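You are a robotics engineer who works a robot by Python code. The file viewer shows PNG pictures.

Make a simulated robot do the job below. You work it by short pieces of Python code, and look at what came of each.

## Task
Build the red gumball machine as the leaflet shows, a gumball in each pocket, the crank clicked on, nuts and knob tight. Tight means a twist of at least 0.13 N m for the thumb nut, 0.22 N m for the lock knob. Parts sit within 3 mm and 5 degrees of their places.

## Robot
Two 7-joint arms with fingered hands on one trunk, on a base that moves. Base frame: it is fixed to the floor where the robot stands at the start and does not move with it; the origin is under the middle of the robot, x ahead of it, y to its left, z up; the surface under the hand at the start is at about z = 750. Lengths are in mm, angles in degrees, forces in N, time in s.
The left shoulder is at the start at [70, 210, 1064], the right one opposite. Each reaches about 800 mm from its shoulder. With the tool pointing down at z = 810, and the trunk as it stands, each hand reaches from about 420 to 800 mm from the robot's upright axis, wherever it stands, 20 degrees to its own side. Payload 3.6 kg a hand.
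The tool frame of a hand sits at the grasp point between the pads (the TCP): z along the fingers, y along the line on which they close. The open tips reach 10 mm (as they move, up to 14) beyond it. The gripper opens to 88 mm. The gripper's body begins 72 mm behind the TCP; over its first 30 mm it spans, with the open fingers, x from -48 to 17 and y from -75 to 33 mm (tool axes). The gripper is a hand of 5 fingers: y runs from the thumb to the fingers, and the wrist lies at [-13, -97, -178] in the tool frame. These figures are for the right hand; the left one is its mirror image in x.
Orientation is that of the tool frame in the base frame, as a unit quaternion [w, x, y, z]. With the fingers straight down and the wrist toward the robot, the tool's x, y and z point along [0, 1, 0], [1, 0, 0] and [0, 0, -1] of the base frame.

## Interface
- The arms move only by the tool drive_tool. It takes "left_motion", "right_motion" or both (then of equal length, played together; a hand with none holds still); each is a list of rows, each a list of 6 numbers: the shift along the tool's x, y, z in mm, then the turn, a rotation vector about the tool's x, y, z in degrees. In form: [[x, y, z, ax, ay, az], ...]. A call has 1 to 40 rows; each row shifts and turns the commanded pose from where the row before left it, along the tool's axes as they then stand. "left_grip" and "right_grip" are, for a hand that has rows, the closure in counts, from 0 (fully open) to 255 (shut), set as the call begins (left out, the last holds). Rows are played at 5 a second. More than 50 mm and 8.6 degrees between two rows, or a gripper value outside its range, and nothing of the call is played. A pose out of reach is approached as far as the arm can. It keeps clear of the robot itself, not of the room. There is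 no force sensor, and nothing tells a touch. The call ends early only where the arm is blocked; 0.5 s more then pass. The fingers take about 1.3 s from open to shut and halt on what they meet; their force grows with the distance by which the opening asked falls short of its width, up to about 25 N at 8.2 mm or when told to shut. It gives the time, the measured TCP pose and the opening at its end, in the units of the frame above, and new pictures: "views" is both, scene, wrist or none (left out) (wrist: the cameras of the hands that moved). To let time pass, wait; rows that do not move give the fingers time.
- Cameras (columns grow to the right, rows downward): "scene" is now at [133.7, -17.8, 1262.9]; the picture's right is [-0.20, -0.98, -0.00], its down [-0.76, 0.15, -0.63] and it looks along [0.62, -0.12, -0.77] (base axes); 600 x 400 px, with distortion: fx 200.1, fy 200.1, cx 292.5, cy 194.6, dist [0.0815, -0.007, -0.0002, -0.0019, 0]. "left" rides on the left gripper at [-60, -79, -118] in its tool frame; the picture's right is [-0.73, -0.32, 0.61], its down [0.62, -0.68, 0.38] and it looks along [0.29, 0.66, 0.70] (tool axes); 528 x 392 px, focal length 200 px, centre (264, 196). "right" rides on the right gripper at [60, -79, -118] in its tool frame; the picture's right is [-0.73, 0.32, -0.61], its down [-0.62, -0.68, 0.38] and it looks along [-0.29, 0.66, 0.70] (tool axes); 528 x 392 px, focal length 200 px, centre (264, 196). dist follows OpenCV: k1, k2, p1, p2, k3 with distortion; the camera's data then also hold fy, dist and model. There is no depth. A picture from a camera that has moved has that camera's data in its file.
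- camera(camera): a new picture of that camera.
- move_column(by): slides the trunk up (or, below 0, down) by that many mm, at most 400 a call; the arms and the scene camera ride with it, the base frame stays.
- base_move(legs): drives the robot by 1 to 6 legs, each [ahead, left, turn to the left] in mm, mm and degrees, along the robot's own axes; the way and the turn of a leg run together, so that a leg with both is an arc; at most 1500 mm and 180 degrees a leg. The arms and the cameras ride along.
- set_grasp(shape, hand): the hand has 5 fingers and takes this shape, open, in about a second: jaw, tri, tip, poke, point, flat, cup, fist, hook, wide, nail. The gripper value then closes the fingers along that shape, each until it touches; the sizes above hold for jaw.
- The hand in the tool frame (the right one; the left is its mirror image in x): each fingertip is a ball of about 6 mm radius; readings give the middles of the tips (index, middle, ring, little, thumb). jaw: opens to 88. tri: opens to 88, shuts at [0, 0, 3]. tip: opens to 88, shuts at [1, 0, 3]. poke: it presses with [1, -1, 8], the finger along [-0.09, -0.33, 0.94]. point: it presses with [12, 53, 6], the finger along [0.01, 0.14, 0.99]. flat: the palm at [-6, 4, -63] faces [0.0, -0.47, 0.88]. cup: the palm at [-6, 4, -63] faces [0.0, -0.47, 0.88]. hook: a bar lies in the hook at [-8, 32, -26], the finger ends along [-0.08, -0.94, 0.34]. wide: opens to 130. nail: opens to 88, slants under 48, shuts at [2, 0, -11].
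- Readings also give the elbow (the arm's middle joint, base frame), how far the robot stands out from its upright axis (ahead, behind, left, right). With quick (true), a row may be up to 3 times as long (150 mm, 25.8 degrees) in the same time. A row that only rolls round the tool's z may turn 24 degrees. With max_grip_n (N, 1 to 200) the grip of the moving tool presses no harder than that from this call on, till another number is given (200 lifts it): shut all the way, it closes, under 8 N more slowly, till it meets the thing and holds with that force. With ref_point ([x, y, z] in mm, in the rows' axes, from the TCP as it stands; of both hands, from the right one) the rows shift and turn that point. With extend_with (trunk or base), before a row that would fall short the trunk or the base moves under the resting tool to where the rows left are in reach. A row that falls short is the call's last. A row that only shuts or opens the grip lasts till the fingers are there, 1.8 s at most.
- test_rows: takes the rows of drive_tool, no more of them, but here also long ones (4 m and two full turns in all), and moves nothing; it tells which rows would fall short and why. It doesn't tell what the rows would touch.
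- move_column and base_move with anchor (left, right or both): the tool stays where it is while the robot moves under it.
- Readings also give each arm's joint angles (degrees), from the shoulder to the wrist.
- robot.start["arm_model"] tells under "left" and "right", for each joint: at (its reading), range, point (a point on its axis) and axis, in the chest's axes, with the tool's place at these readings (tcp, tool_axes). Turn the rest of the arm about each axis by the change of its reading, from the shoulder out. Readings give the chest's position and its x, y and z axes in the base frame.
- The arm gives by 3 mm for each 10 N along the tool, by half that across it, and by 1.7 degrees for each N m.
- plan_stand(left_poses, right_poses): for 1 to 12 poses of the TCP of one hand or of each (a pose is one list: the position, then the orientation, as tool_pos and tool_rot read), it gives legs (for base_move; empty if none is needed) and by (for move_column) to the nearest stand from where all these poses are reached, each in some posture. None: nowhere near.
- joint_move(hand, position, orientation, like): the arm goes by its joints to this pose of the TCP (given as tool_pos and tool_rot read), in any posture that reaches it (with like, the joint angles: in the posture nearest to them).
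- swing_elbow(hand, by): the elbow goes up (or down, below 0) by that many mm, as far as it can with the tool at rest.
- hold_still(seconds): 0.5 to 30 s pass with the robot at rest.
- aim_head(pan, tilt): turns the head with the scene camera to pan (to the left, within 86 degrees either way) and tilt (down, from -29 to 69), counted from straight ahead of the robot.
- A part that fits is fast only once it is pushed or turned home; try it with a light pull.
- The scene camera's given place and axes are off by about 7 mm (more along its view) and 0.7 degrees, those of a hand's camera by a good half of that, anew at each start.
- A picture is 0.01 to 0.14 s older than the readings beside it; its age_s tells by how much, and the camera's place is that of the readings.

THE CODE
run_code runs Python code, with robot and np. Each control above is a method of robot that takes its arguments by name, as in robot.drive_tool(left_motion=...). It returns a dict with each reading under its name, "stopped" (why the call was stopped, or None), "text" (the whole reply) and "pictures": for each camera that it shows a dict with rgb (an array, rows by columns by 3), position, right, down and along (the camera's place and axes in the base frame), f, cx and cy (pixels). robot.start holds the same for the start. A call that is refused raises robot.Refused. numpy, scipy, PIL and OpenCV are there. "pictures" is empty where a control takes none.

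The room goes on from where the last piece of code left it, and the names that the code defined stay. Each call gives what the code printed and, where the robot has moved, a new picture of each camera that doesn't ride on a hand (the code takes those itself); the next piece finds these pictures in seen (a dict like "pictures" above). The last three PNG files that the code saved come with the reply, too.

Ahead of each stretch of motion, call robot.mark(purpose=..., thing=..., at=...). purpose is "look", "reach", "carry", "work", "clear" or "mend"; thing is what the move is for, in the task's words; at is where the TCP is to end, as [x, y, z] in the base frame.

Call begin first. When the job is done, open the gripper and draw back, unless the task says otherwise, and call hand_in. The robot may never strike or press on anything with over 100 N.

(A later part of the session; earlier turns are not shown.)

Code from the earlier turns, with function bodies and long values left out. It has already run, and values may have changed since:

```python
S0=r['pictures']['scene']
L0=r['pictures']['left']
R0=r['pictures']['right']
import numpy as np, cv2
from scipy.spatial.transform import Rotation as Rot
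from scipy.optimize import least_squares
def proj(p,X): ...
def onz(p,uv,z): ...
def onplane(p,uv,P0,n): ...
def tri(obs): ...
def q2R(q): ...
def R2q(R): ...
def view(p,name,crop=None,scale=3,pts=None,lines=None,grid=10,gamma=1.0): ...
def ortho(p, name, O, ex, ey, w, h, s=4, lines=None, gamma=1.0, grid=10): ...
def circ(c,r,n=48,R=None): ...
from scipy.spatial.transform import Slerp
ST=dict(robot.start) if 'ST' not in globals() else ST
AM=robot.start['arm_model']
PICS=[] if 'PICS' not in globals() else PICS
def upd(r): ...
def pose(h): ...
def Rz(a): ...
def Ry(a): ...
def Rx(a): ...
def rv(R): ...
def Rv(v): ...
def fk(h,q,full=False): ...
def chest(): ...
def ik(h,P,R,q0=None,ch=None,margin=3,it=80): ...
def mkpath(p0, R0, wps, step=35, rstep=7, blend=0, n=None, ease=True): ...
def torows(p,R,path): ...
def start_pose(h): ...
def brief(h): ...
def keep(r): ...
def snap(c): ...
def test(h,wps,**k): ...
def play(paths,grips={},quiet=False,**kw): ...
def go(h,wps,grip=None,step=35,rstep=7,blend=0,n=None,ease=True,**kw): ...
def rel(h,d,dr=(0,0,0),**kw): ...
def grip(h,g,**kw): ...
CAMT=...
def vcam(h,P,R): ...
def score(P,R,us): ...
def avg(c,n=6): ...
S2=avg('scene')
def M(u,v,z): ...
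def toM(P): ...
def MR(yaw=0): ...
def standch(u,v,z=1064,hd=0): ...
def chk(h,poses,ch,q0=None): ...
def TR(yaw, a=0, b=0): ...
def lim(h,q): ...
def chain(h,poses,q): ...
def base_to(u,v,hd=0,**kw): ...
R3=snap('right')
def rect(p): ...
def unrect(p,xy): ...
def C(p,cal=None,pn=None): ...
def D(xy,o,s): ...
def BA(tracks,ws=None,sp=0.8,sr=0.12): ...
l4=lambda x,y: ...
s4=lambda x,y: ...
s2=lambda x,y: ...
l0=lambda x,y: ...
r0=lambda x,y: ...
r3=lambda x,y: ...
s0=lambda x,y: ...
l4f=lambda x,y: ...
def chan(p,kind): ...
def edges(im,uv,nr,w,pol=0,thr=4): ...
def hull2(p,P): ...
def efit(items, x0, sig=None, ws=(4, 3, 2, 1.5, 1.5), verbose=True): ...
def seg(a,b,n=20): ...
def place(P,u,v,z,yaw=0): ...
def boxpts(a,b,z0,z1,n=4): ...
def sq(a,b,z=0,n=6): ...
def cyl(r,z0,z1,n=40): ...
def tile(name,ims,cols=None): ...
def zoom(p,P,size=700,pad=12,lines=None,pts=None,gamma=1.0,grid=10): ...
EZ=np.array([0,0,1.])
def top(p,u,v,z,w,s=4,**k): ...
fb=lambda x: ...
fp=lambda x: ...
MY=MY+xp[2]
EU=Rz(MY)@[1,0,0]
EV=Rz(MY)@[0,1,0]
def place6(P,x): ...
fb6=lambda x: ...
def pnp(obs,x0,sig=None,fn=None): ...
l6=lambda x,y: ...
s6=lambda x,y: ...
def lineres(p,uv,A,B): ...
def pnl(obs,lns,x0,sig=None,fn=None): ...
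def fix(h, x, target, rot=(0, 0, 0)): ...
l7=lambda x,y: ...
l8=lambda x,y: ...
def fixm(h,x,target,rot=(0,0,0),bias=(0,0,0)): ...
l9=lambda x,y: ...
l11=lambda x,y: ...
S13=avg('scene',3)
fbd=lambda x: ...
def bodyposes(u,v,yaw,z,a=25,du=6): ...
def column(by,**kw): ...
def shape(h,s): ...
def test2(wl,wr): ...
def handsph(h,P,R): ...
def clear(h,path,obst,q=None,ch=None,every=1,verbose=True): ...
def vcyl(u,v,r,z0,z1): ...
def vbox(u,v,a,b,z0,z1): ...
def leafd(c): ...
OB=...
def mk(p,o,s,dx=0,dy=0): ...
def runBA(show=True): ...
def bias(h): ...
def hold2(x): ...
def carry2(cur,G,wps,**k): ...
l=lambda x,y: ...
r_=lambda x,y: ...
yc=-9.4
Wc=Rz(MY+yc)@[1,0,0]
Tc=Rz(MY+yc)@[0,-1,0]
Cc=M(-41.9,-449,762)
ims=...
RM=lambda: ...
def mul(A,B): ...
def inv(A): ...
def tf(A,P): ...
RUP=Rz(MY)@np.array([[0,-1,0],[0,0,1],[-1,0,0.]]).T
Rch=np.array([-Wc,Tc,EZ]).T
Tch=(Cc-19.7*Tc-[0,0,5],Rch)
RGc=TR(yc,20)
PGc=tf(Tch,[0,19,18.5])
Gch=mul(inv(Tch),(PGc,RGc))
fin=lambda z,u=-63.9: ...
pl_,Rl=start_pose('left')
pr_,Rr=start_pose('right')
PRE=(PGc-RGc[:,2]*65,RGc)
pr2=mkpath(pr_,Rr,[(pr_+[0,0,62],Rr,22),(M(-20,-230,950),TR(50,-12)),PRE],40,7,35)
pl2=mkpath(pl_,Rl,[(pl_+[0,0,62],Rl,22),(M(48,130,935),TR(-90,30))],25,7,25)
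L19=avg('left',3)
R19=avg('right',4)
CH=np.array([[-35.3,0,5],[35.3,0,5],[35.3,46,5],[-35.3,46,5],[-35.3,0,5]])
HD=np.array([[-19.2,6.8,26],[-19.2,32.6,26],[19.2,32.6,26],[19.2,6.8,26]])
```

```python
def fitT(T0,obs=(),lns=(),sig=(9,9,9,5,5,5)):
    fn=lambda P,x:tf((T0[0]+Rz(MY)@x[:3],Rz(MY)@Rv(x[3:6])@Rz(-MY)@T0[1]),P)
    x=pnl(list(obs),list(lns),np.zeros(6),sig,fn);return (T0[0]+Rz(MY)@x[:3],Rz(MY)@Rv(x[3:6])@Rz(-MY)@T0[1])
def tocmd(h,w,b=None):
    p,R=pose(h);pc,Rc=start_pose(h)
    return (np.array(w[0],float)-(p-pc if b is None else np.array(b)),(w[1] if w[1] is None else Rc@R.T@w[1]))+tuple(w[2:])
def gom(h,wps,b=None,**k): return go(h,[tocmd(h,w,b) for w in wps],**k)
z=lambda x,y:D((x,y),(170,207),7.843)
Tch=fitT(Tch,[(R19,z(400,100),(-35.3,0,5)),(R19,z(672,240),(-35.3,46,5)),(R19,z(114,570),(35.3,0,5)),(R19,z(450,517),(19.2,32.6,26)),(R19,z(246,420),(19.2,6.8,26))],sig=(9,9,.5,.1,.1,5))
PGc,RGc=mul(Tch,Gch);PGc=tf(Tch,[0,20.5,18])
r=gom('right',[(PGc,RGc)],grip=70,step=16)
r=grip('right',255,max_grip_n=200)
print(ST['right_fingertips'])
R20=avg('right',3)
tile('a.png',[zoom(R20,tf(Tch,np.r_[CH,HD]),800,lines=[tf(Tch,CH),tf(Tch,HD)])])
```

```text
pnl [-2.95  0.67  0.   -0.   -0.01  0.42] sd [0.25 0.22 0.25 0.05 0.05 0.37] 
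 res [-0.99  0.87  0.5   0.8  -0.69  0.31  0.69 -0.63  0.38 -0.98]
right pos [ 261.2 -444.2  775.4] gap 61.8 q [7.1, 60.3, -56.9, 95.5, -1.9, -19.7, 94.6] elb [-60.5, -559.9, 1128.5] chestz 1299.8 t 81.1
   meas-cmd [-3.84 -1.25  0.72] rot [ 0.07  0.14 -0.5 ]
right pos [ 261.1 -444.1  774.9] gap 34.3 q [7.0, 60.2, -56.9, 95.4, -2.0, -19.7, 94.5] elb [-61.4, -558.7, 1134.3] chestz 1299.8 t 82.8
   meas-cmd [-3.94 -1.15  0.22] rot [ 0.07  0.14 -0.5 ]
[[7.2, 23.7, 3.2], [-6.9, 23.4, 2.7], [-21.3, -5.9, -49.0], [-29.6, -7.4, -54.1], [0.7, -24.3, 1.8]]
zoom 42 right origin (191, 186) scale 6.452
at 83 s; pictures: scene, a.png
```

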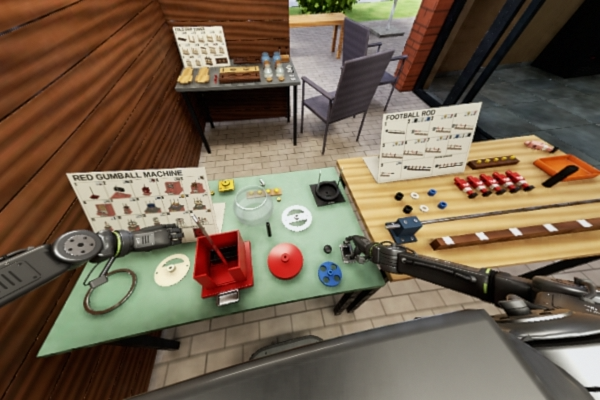

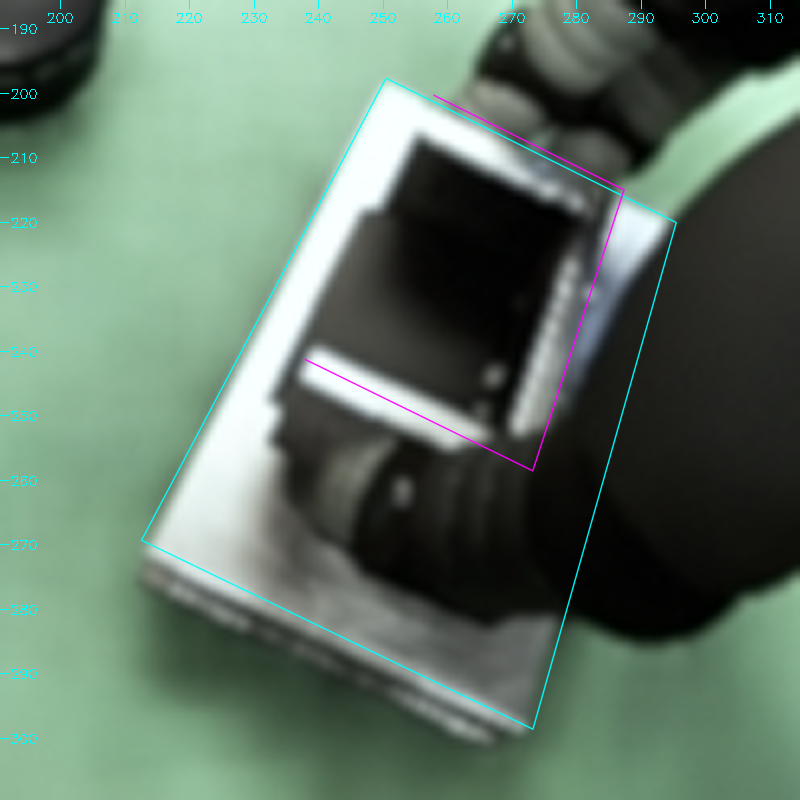

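```python
Gch=mul(inv(Tch),pose('right'))
fin=lambda z,u=-63.9,v=0.5:mul((M(u,v,z),RUP),Gch)
p0,R0_=pose('right');Pf,Rf=fin(908)
sl=lambda A,B,t:Slerp([0,1],Rot.from_matrix([A,B]))(t).as_matrix()
W=[(p0+[0,0,45],R0_,20),(M(-70,-330,900),sl(R0_,Rf,.35)),(M(-105,-110,950),sl(R0_,Rf,.85)),(Pf+[0,0,14]-8*EU,Rf,30),(Pf,Rf,10)]
prr=mkpath(*start_pose('right'),[tocmd('right',w,[-1.5,0,.4]) for w in W],38,7.5,40)
OB['body']=vbox(-.7,.5,130,130,750,898);OB['lid']=vcyl(-24,-209,66,750,795)
clear('right',prr,OB)
RL=TR(-108,30);PL=M(-63,222,985)-RL@CAMT['left'][0];print(toM(PL),proj(vcam('left',PL,RL),np.array([M(-63,30,898),M(-63,-30,898),M(-63,30,950),M(-63,30,784)])))
pl2=mkpath(*start_pose('left'),[(PL,RL)],10,4);clear('left',pl2,OB)
robot.mark(purpose='carry',thing='chute cover',at=fin(784)[0].tolist())
r=play({'right':prr,'left':pl2})
L21=avg('left',4);R21=avg('right',4);S21=avg('scene',3)
Tn=mul(pose('right'),inv(Gch))
SL=[seg(M(-65.9,s*30+.5,784),M(-65.9,s*30+.5,897.7),2) for s in(1,-1)]
tile('a.png',[zoom(p,[M(-63,45,870),M(-63,-45,870),M(-63,45,955),M(-63,-45,955)],850,gamma=.8,lines=[tf(Tn,CH)]+SL) for p in (L21,R21)])
```

```text
right rows 24 ikerr 0.3 {'rod': (68, 23, 'hand1'), 'leaf': (254, 23, 'hand0'), 'globe': (224, 13, 'hand1'), 'hop': (213, 0, 'hand0'), 'sleeve': (152, 12, 'hand0'), 'body': (23, 23, 'hand0'), 'lid': (105, 11, 'hand3')} q [ 26  10 -93 102 -45 -55   0]
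[ 18.12 112.58 912.81] [[263.33 114.63]
 [243.47 110.01]
 [209.31 102.06]
 [345.42 133.74]]
left rows 6 ikerr 0.1 {'rod': (65, 5, 'hand2'), 'leaf': (142, 0, 'hand1'), 'globe': (187, 0, 'hand1'), 'hop': (511, 5, 'hand2'), 'sleeve': (231, 5, 'hand1'), 'body': (11, 5, 'hand0'), 'lid': (244, 5, 'hand0')} q [  46   70  -77   96  124  -39 -123]
right pos [308.3   4.  931.5] gap 30.1 q [26.2, 9.7, -94.0, 103.2, -45.1, -56.6, 0.5] elb [82.4, -354.1, 1022.3] chestz 1297.2 t 88.8
   meas-cmd [-2.03 -1.63  1.64] rot [ 0.09  0.05 -0.07]
left pos [427.1  95.  910.5] gap 28.5 q [44.9, 70.4, -75.9, 96.4, 124.2, -40.0, -123.5] elb [192.4, 365.2, 1212.2] chestz 1297.2 t 88.8
   meas-cmd [-0.73 -2.8  -2.31] rot [-0.32  0.4  -0.24]
zoom 43 left origin (178, 50) scale 6.855
zoom 44 right origin (142, 162) scale 5.183
at 89 s; pictures: scene, a.png
```

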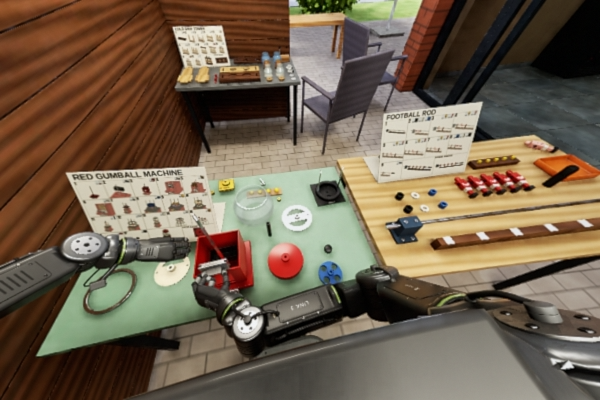

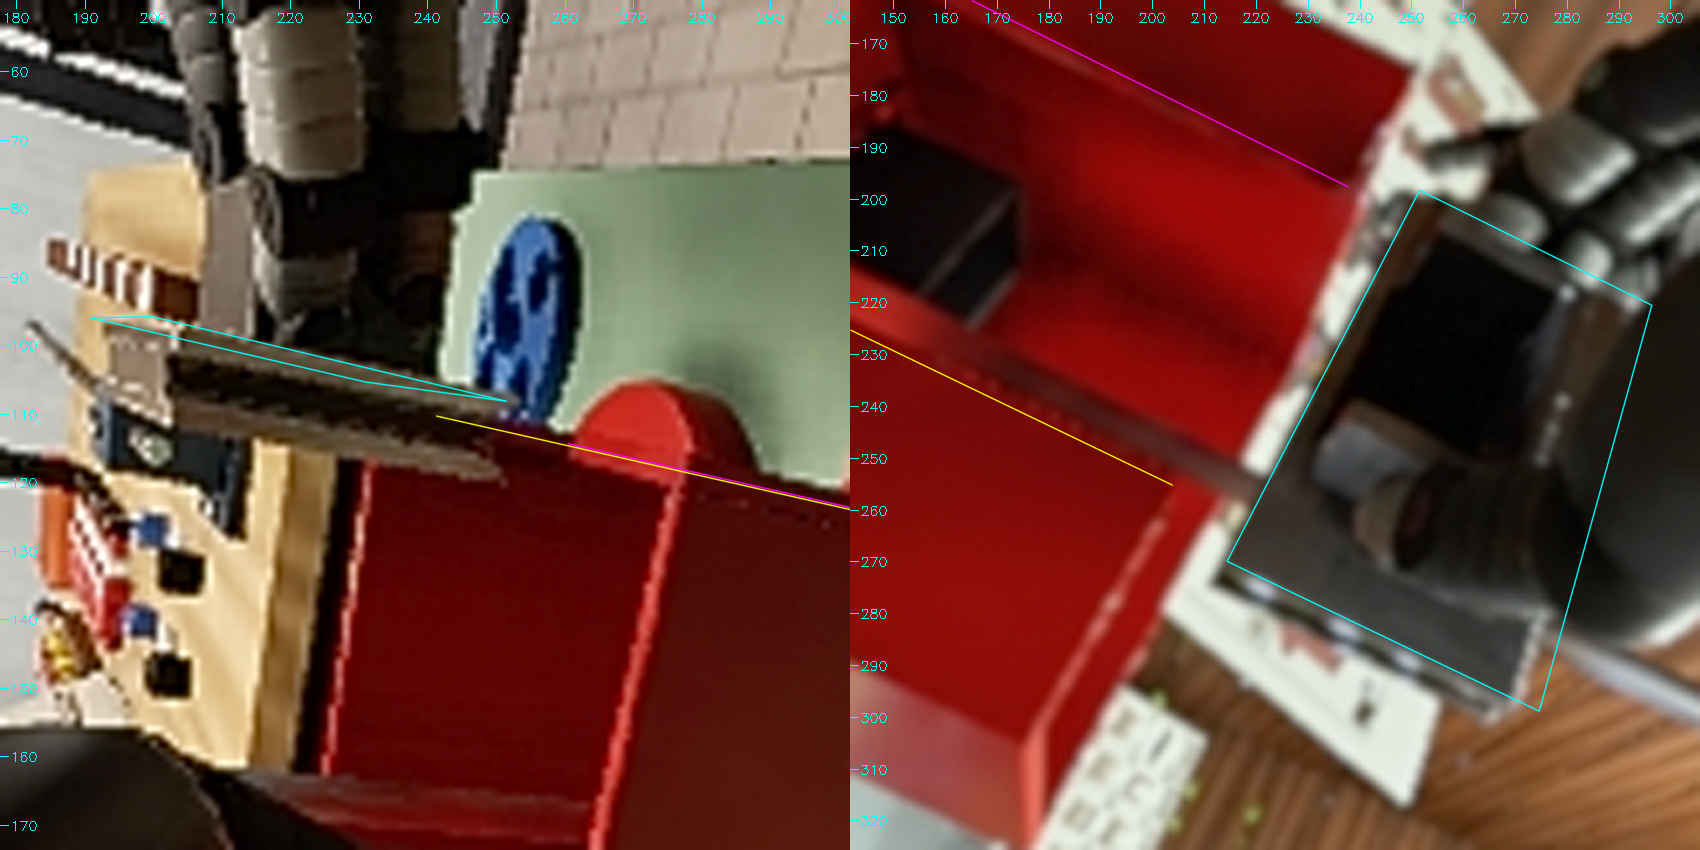

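```python
view(L21,'a.png',(185,80,295,135),14,gamma=.55,grid=10)
view(R21,'b.png',(160,175,310,325),8,gamma=.55,grid=10)
print(ST['right_fingertips'])
```

```text
[[7.2, 23.7, 3.2], [-6.9, 23.4, 2.7], [-21.5, -2.8, -54.6], [-30.8, -5.2, -58.3], [0.1, -23.3, 2.1]]
at 89 s; pictures: a.png, b.png
```

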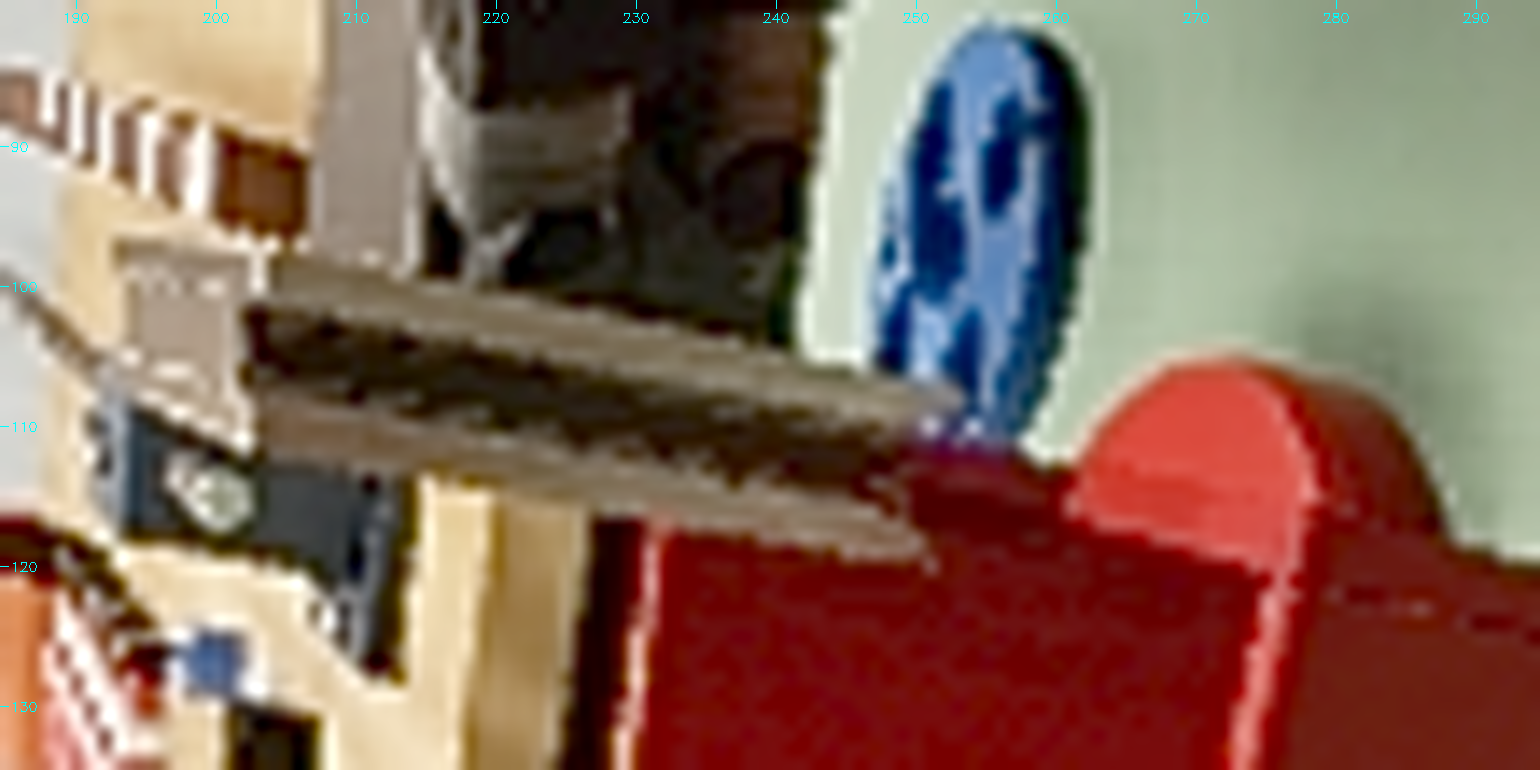

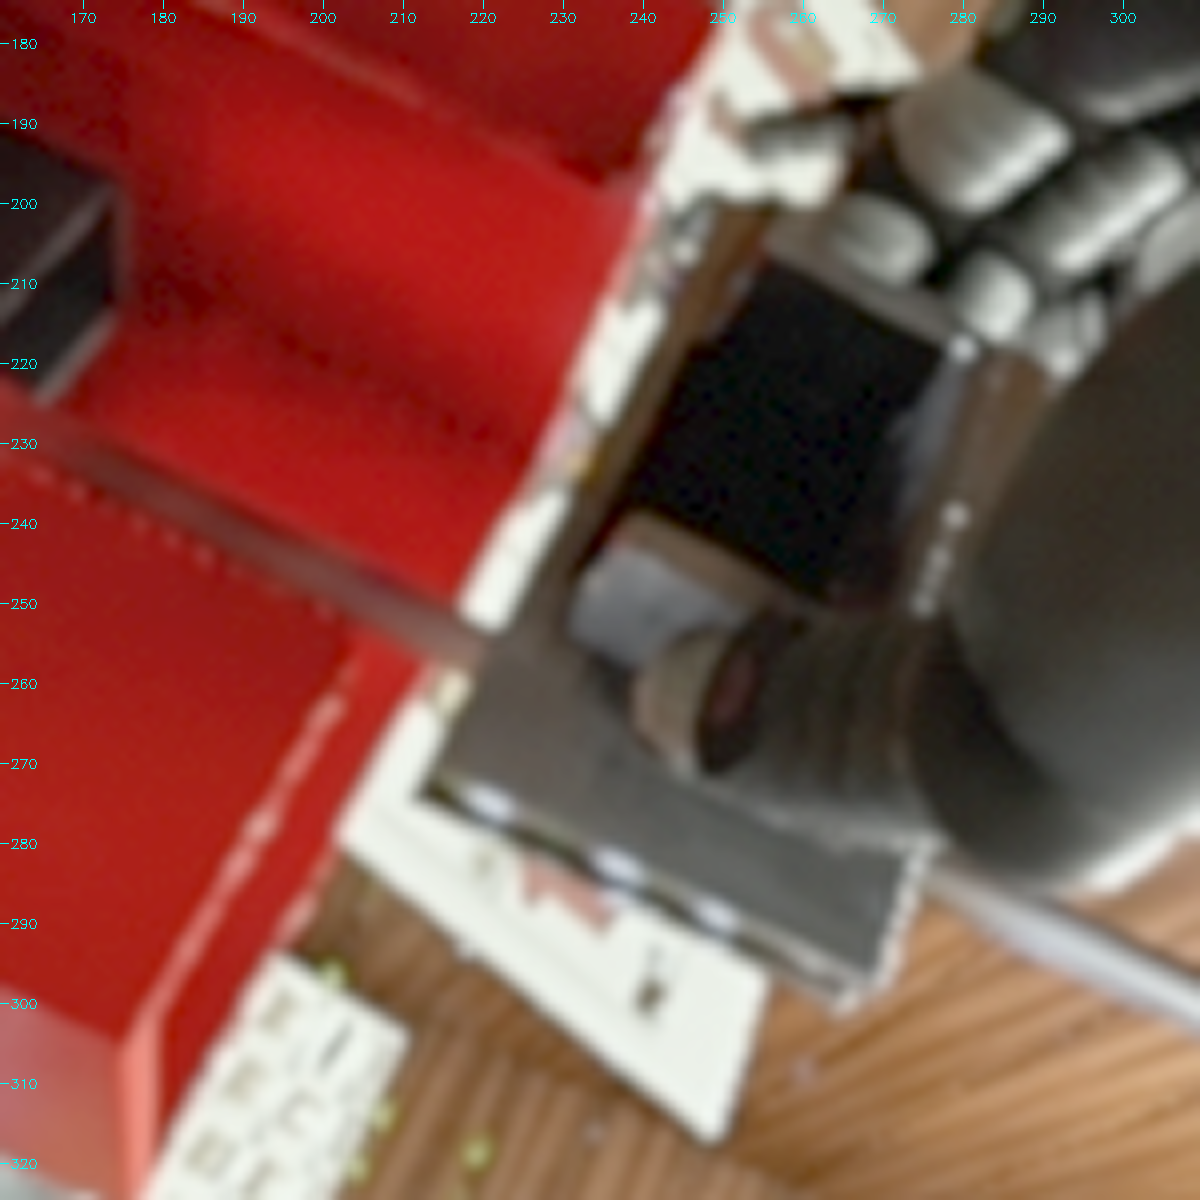

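```python
z=lambda x,y:D((x,y),(160,175),8);zl=lambda x,y:D((x,y),(185,80),14)
c=C(R21)
for n,uv in dict(slotR=z(362,628),slotL=z(600,183),corner=z(120,1043)).items(): print(n,toM(onplane(c,uv,M(-65.9,0,0),EU)))
for n,uv,u in [('cR',z(440,768),-68),('cL',z(715,200),-68),('cRtop',z(880,978),-66.3)]: print(n,toM(onplane(c,uv,M(u,0,0),EU)))
print('cam',toM(c['position']),toM(C(L21)['position']))
for n,uv,v in [('stubF',zl(1085,468),30.5),('stubB',zl(1070,520),30.5),('cF',zl(960,392),35.5),('cB',zl(935,570),35.5),('cFt',zl(255,245),35.5),('cBt',zl(245,450),35.5),('farF',zl(113,238),-35),('farB',zl(125,375),-35)]: print(n,toM(onplane(C(L21),uv,M(0,v,0),EV)))
```

```text
slotR [-65.9  -27.85 897.6 ]
slotL [-65.9   29.06 895.32]
corner [-65.9  -63.67 897.71]
cR [-68.   -36.49 909.64]
cL [-68.    32.58 907.82]
cRtop [-66.3  -35.87 952.24]
cam [-211.1   -81.62  912.78] [-64.71 223.46 980.77]
stubF [-67.34  30.5  896.14]
stubB [-63.83  30.5  896.53]
cF [-70.07  35.5  908.13]
cB [-58.96  35.5  907.74]
cFt [-68.94  35.5  953.04]
cBt [-57.7   35.5  952.62]
farF [-68.64 -35.   953.38]
farB [-58.85 -35.   951.78]
at 89 s; pictures: none, as the robot has not moved
```

```python
tile('a.png',[ortho(C(R21),None,M(-66,0,880),-EV,EZ,150,160,6,gamma=.6,grid=10),ortho(C(S21),None,M(-66,0,880),-EV,EZ,150,160,6,gamma=.6,grid=10)])
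```

```text
at 89 s; pictures: a.png
```

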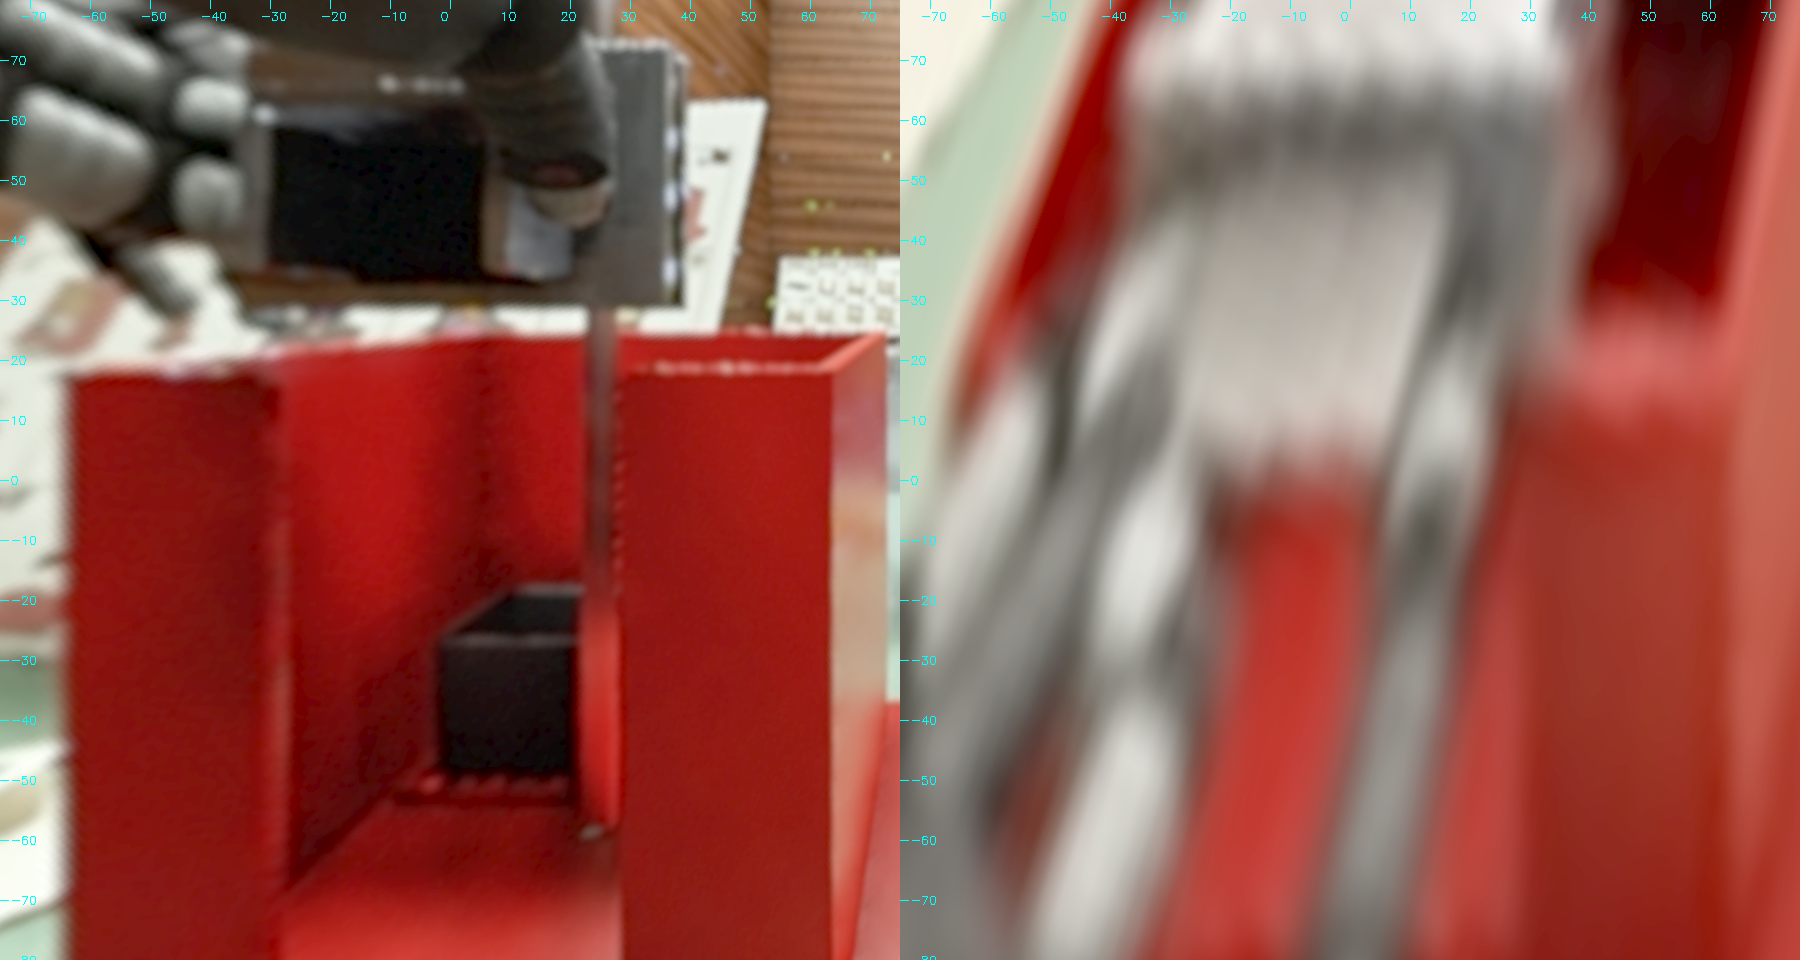

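```python
def nudge(h,d,rot=(0,0,0),about=None,base=None):
    p,R=base or start_pose(h);Q=Rz(MY)@Rv(rot)@Rz(-MY)
    o=p if about is None else np.array(about)-(pose(h)[0]-start_pose(h)[0])
    return (o+Q@(p-o)+Rz(MY)@np.array(d,float),Q@R)
o=M(-64.5,-2,908)
w1=nudge('right',[-.9,2.8,-4],(0,-2.3,0),o);w2=nudge('right',[-.9,2.8,-19],(0,-2.3,0),o)
r=go('right',[w1+(3,),w2+(4,)])
L22=avg('left',2);R22=avg('right',2)
tile('a.png',[view(L22,None,(195,75,315,155),7,gamma=.55),ortho(C(R22),None,M(-66,0,900),-EV,EZ,120,93,6,gamma=.6,grid=10)])
```

```text
right pos [307.    7.9 908.5] gap 30.1 q [24.5, 8.6, -94.9, 97.6, -51.5, -54.5, 4.9] elb [76.0, -343.0, 1018.3] chestz 1297.2 t 90.8
   meas-cmd [-2.05 -0.82 -1.64] rot [-0.12  0.13 -0.25]
at 91 s; pictures: scene, a.png
```

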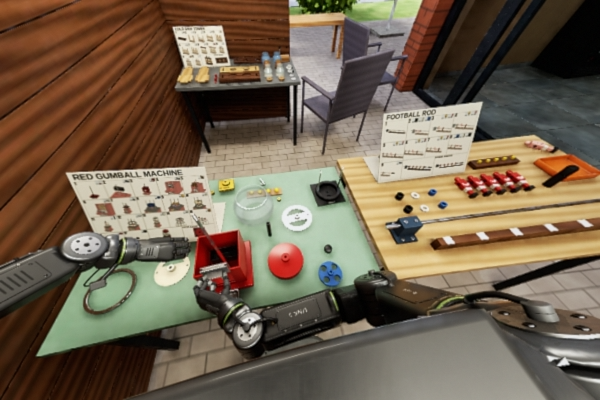

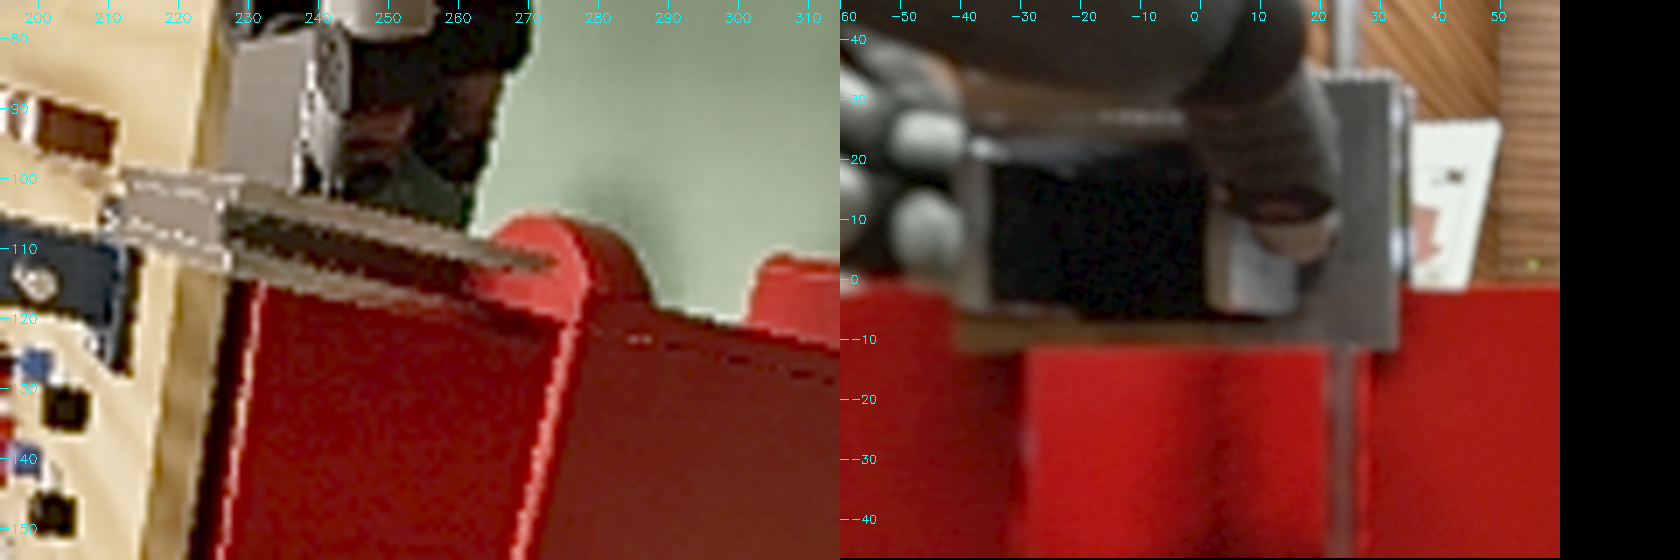

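```python
r=go('right',[nudge('right',[0,-.6,-30])+(12,),nudge('right',[0,-.6,-98])+(16,),nudge('right',[0,-.6,-108])+(5,)])
R23=avg('right',2);L23=avg('left',2)
tile('a.png',[view(L23,None,(230,60,430,220),4,gamma=.55,grid=20),ortho(C(R23),None,M(-66,0,810),-EV,EZ,150,106,6,gamma=.6,grid=10)])
```

```text
right pos [307.    7.9 805.1] gap 30.1 q [20.7, 2.5, -98.1, 71.1, -70.3, -48.1, 30.0] elb [58.6, -307.0, 1006.6] chestz 1297.8 t 93.2
   meas-cmd [-1.94 -0.23  2.96] rot [ 0.11 -0.15 -0.21]
at 93 s; pictures: scene, a.png
```

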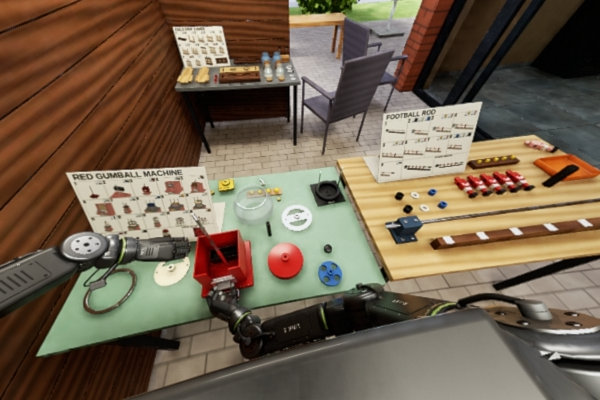

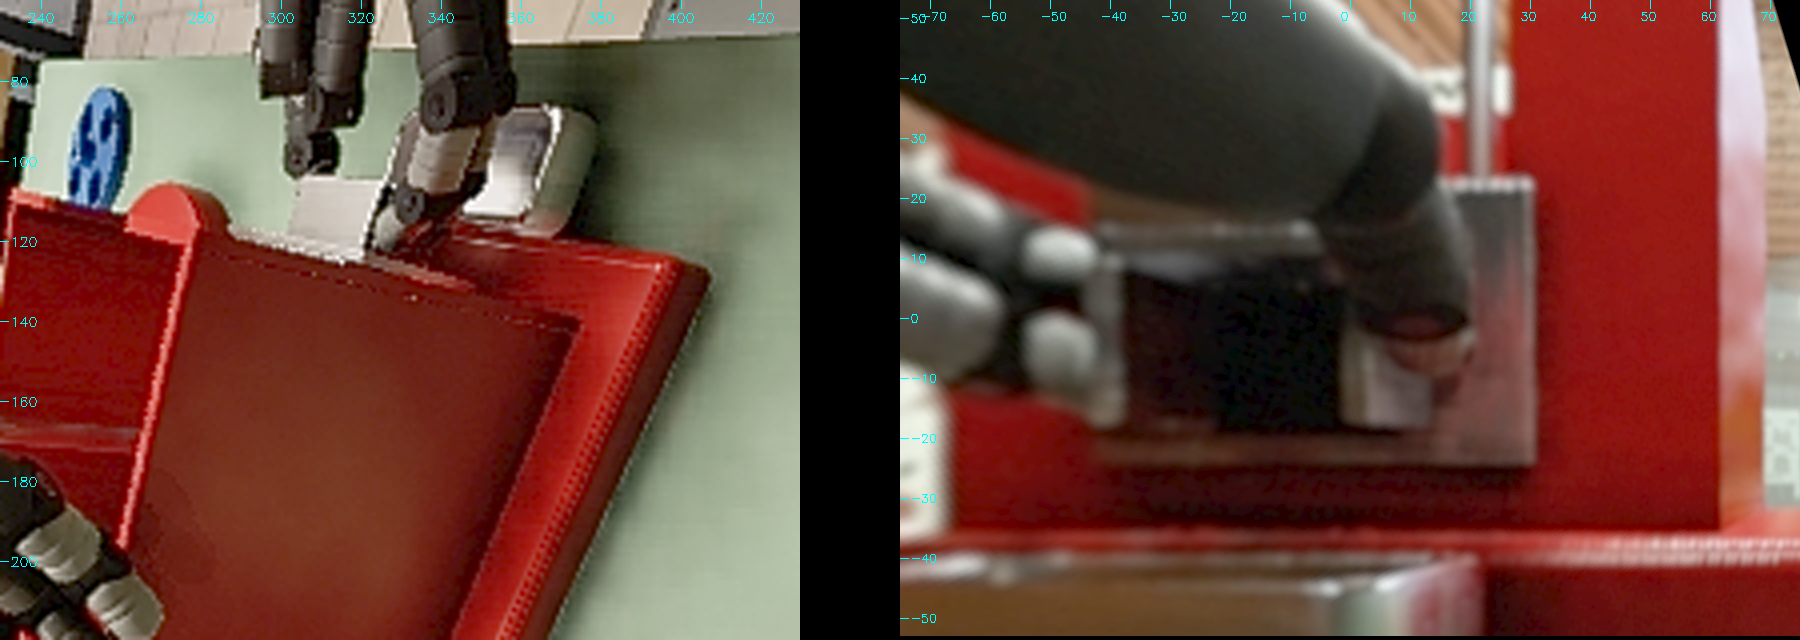

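```python
a1=mk(L0,(296,134),6.25);a2=mk(R0,(138,58),6.618,450);a3=mk(S2,(254,126),10.714,900);a4=mk(S13,(188,125),10.714,1350)
b1=mk(L0,(397,95),8.036,0,450);b2=mk(R0,(192,122),11.25,450,450);b3=mk(R3,(137,45),11.25,900,450);b4=mk(S13,(239,128),15,1350,450)
T_={'farL':[a1(98,198),a2(706,148)],'farR':[a1(270,88),a2(817,272)],'nearR':[a1(360,212),a2(722,312),a3(1240,262)],'nearL':[a1(165,322),a2(588,172),a3(1038,262),a4(1480,268)],
'peg':[a1(187,158),a2(738,182),a3(1139,148)],'nutB':[a1(92,368),a2(527,120),a4(1395,300)],
'crank_far':[b1(103,617),b2(757,612),b3(1197,622)],'crank_near':[b1(305,676),b2(697,718),b3(1140,718),b4(1620,690)]}
for n,t in T_.items():
    X,e=tri([(C(PICS[i]),uv) for i,uv in t]);print(n,toM(X),e)
for n,uv in dict(flapR=(349.3,206.8),flap_far=(324,216)).items(): print(n,toM(onz(C(L0),uv,753)))
tile('a.png',[top(L0,400,10,778,110,5,gamma=.9),top(L0,390,-170,777,80,6.875),zoom(R0,[M(120,30,752),M(330,0,752),M(330,90,860)],550,gamma=.8)])
```

```text
farL [446.93  41.68 766.22] [[0.1, 0.3], [0.2, -0.1]]
farR [440.62 -30.75 772.85] [[0.1, 0.4], [0.3, -0.1]]
nearR [378.63 -34.36 770.77] [[0.1, -0.6], [-0.5, 0.3], [-0.2, -0.1]]
nearL [378.26  38.39 771.47] [[-0.1, 0.1], [0.2, -0.4], [0.2, -0.1], [0.1, 0.4]]
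peg [416.77   2.77 793.47] [[0.3, 0.2], [0.2, 0.2], [-0.2, -0.2]]
nutB [381.92  71.4  761.58] [[0.1, 0.7], [0.7, 0.1], [-0.1, -0.1]]
crank_far [ 412.68 -162.73  774.61] [[-0.2, 0.1], [-0.1, 0.4], [0.1, -0.3]]
crank_near [ 369.88 -178.32  774.74] [[-0.3, 0.3], [-0.2, 0.5], [0.3, -0.6], [0.0, 0.1]]
flapR [312.07  11.71 753.  ]
flap_far [319.35  65.99 753.  ]
zoom 2 right origin (34, 11) scale 4.231
at 93 s; pictures: a.png
```

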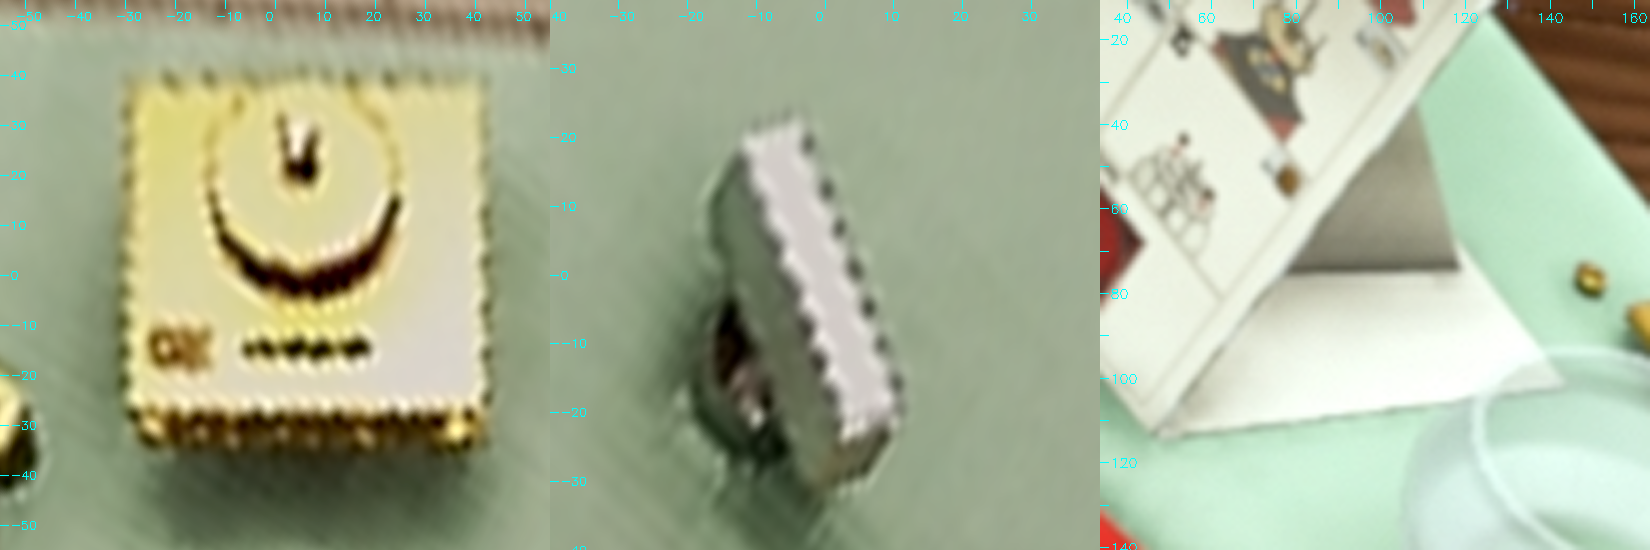

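```python
ycm=-1.0;Rcm=Rz(MY+ycm)@np.array([[0,1,0],[-1,0,0],[0,0,1.]]).T
Tcm=(M(443.5,3,766.6),Rcm)     # origin: middle of the bottom edge; X right, Y up, Z out of the face
def mik(h,P,R,ch,n=12,seed=0,margin=6):
    g=np.random.default_rng(seed);lo,hi=np.array(AM[h]['range']).T;out=[]
    for k in range(n):
        q0=np.array([g.uniform(0,110),g.uniform(0,80),g.uniform(-130,-30),g.uniform(30,120),g.uniform(-150,150),g.uniform(-70,70),g.uniform(-160,160)])
        q,e,pts=ik(h,P,R,q0,ch,margin=margin,it=60)
        if e<1: out.append((lim(h,q).min(),q,pts))
    return sorted(out,key=lambda o:-o[0])
GR={'edge':(tf(Tcm,[0,32.5,1.5]),TR(ycm,18)),'boss':(tf(Tcm,[0,26,14.5]),TR(35,5))}
for gn,Gp in GR.items():
    for st in [(-330,-20,1100,10),(-360,-50,1100,25),(-390,-60,1100,35),(-360,-50,1180,25)]:
        ch=standch(*st);o=mik('right',*Gp,ch,4)
        print(gn,st,len(o),end=' ')
        if o: clear('right',[Gp],{k:OB[k] for k in('rod','leaf','globe')},o[0][1],ch)
        else: print()
    Gh=mul(inv(Tcm),Gp)
    for st in [(-520,0,1300,0),(-520,60,1300,0),(-480,60,1350,-10),(-560,0,1250,0)]:
        ch=standch(*st);s=''
        for zz in(908,835):
            o=mik('right',*mul((M(-64,.5,zz),RUP),Gh),ch,8);s+=f' {len(o)} '+(f'{o[0][0]:.0f} {np.round(o[0][1]).astype(int)}' if o else '')
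        print('  ins',st,s)
```

```text
edge (-330, -20, 1100, 10) 3 right rows 1 ikerr 0.2 {'rod': (119, 0, 'fore'), 'leaf': (48, 0, 'fore'), 'globe': (3, 0, 'fore')} q [  61    8  -48   37 -143   47 -140]
edge (-360, -50, 1100, 25) 3 right rows 1 ikerr 0.2 {'rod': (143, 0, 'upper'), 'leaf': (51, 0, 'fore'), 'globe': (2, 0, 'fore')} q [  55   26  -44   49 -143   50 -133]
edge (-390, -60, 1100, 35) 3 right rows 1 ikerr 0.1 {'rod': (134, 0, 'upper'), 'leaf': (50, 0, 'fore'), 'globe': (2, 0, 'fore')} q [  52   36  -37   49 -141   49 -135]
edge (-360, -50, 1180, 25) 3 right rows 1 ikerr 0.2 {'rod': (98, 0, 'fore'), 'leaf': (43, 0, 'fore'), 'globe': (3, 0, 'fore')} q [  58   17  -50   23 -134   32 -143]
  ins (-520, 0, 1300, 0)  5 9 [  -5  -14  -41   97  -58  -72 -121] 5 13 [  -1   -9  -44   82  -57  -68 -106]
  ins (-520, 60, 1300, 0)  5 11 [ -8  -7 -36 106 128  70  54] 5 14 [  -2    0  -43   92  -50  -67 -108]
  ins (-480, 60, 1350, -10)  5 13 [  -5   -2  -51   96  -52  -68 -114] 6 18 [  0  -1 -55  79 -54 -63 -98]
  ins (-560, 0, 1250, 0)  0  5 11 [   4  -12  -40   86  -53  -70 -116]
boss (-330, -20, 1100, 10) 0 
boss (-360, -50, 1100, 25) 2 right rows 1 ikerr 0.2 {'rod': (110, 0, 'upper'), 'leaf': (59, 0, 'fore'), 'globe': (34, 0, 'fore')} q [  79   22 -107   23  122  -38  -18]
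boss (-390, -60, 1100, 35) 2 right rows 1 ikerr 0.2 {'rod': (98, 0, 'upper'), 'leaf': (56, 0, 'fore'), 'globe': (34, 0, 'fore')} q [  78   33 -105   22  125  -38  -21]
boss (-360, -50, 1180, 25) 0 
  ins (-520, 0, 1300, 0)  5 7 [ -7 -13 -44  90 105  74  36] 7 7 [  -1  -10  -48   73  -72  -74 -128]
  ins (-520, 60, 1300, 0)  5 8 [ -8  -3 -42 100 112  73  33] 7 8 [  -3    0  -47   84  -66  -73 -130]
  ins (-480, 60, 1350, -10)  5 9 [ -6  -1 -55  88 111  72  45] 7 10 [   1   -2  -60   69  -68  -71 -119]
  ins (-560, 0, 1250, 0)  4 7 [ -2 -16 -40  93 109  74  26] 5 7 [  2 -12 -44  79 111  74  42]
at 93 s; pictures: none, as the robot has not moved
```

```python
def circfit(obs,x0,sig=None):
    # obs: (picture, list of pixels on the circle); x: u,v,z,r
    x0=np.array(x0,float);sig=np.full(4,1e3) if sig is None else np.array(sig,float)
    def f(x):
        r=[]
        for p,uv in obs:
            P=toM(onz(C(p),np.array(uv,float).reshape(-1,2),x[2]));d=np.linalg.norm(P-toM(C(p)['position']),axis=1)
            r.append((np.hypot(P[:,0]-x[0],P[:,1]-x[1])-x[3])*200/d)
        return np.r_[np.concatenate(r),(x-x0)/sig]
    o=least_squares(f,x0);print('circ',o.x,'res',f(o.x)[:-4]);return o.x
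xg=circfit([(L0,[D(p,(0,0),2) for p in[(797,378),(830,295),(900,262),(960,258),(1040,270),(830,440),(900,477),(1000,490)]]),
 (R0,[D(p,(0,0),2) for p in[(243,222),(285,185),(360,207),(394,262),(345,301),(275,277)]]),
 (S0,[D(p,(255,125),7) for p in[(250,210),(385,128),(540,222),(415,322),(300,288),(490,158)]])],[232,-112,865,58])
def globepts(x): # u,v, belly radius, belly height, top z, neck radius
    zs=np.linspace(752,x[4],9);rs=x[2]-(x[2]-x[5])*((zs-x[3])/(x[4]-x[3]))**2
    return np.concatenate([circ(M(x[0],x[1],z),r,32) for z,r in zip(zs,rs)])
ln=[circ(M(xg[0],xg[1],xg[2]),xg[3]),circ(M(xg[0],xg[1],(752+xg[2])/2),76),circ(M(xg[0],xg[1],752),xg[3])]
tile('a.png',[zoom(p,np.concatenate(ln),600,lines=ln) for p in(R0,R3,S13)])
```

```text
circ [ 218.62 -117.95  876.69   64.49] res [-1.95  2.2   1.96 -0.55 -2.19 -0.86  0.02  1.34  0.21  0.19  1.47 -0.19 -0.17  1.06 -0.78 -0.73 -0.25  0.58 -1.14 -1.08]
zoom 2 right origin (97, 80) scale 5.357
zoom 9 right origin (15, 0) scale 4.478
zoom 26 scene origin (201, 123) scale 7.692
at 93 s; pictures: a.png
```

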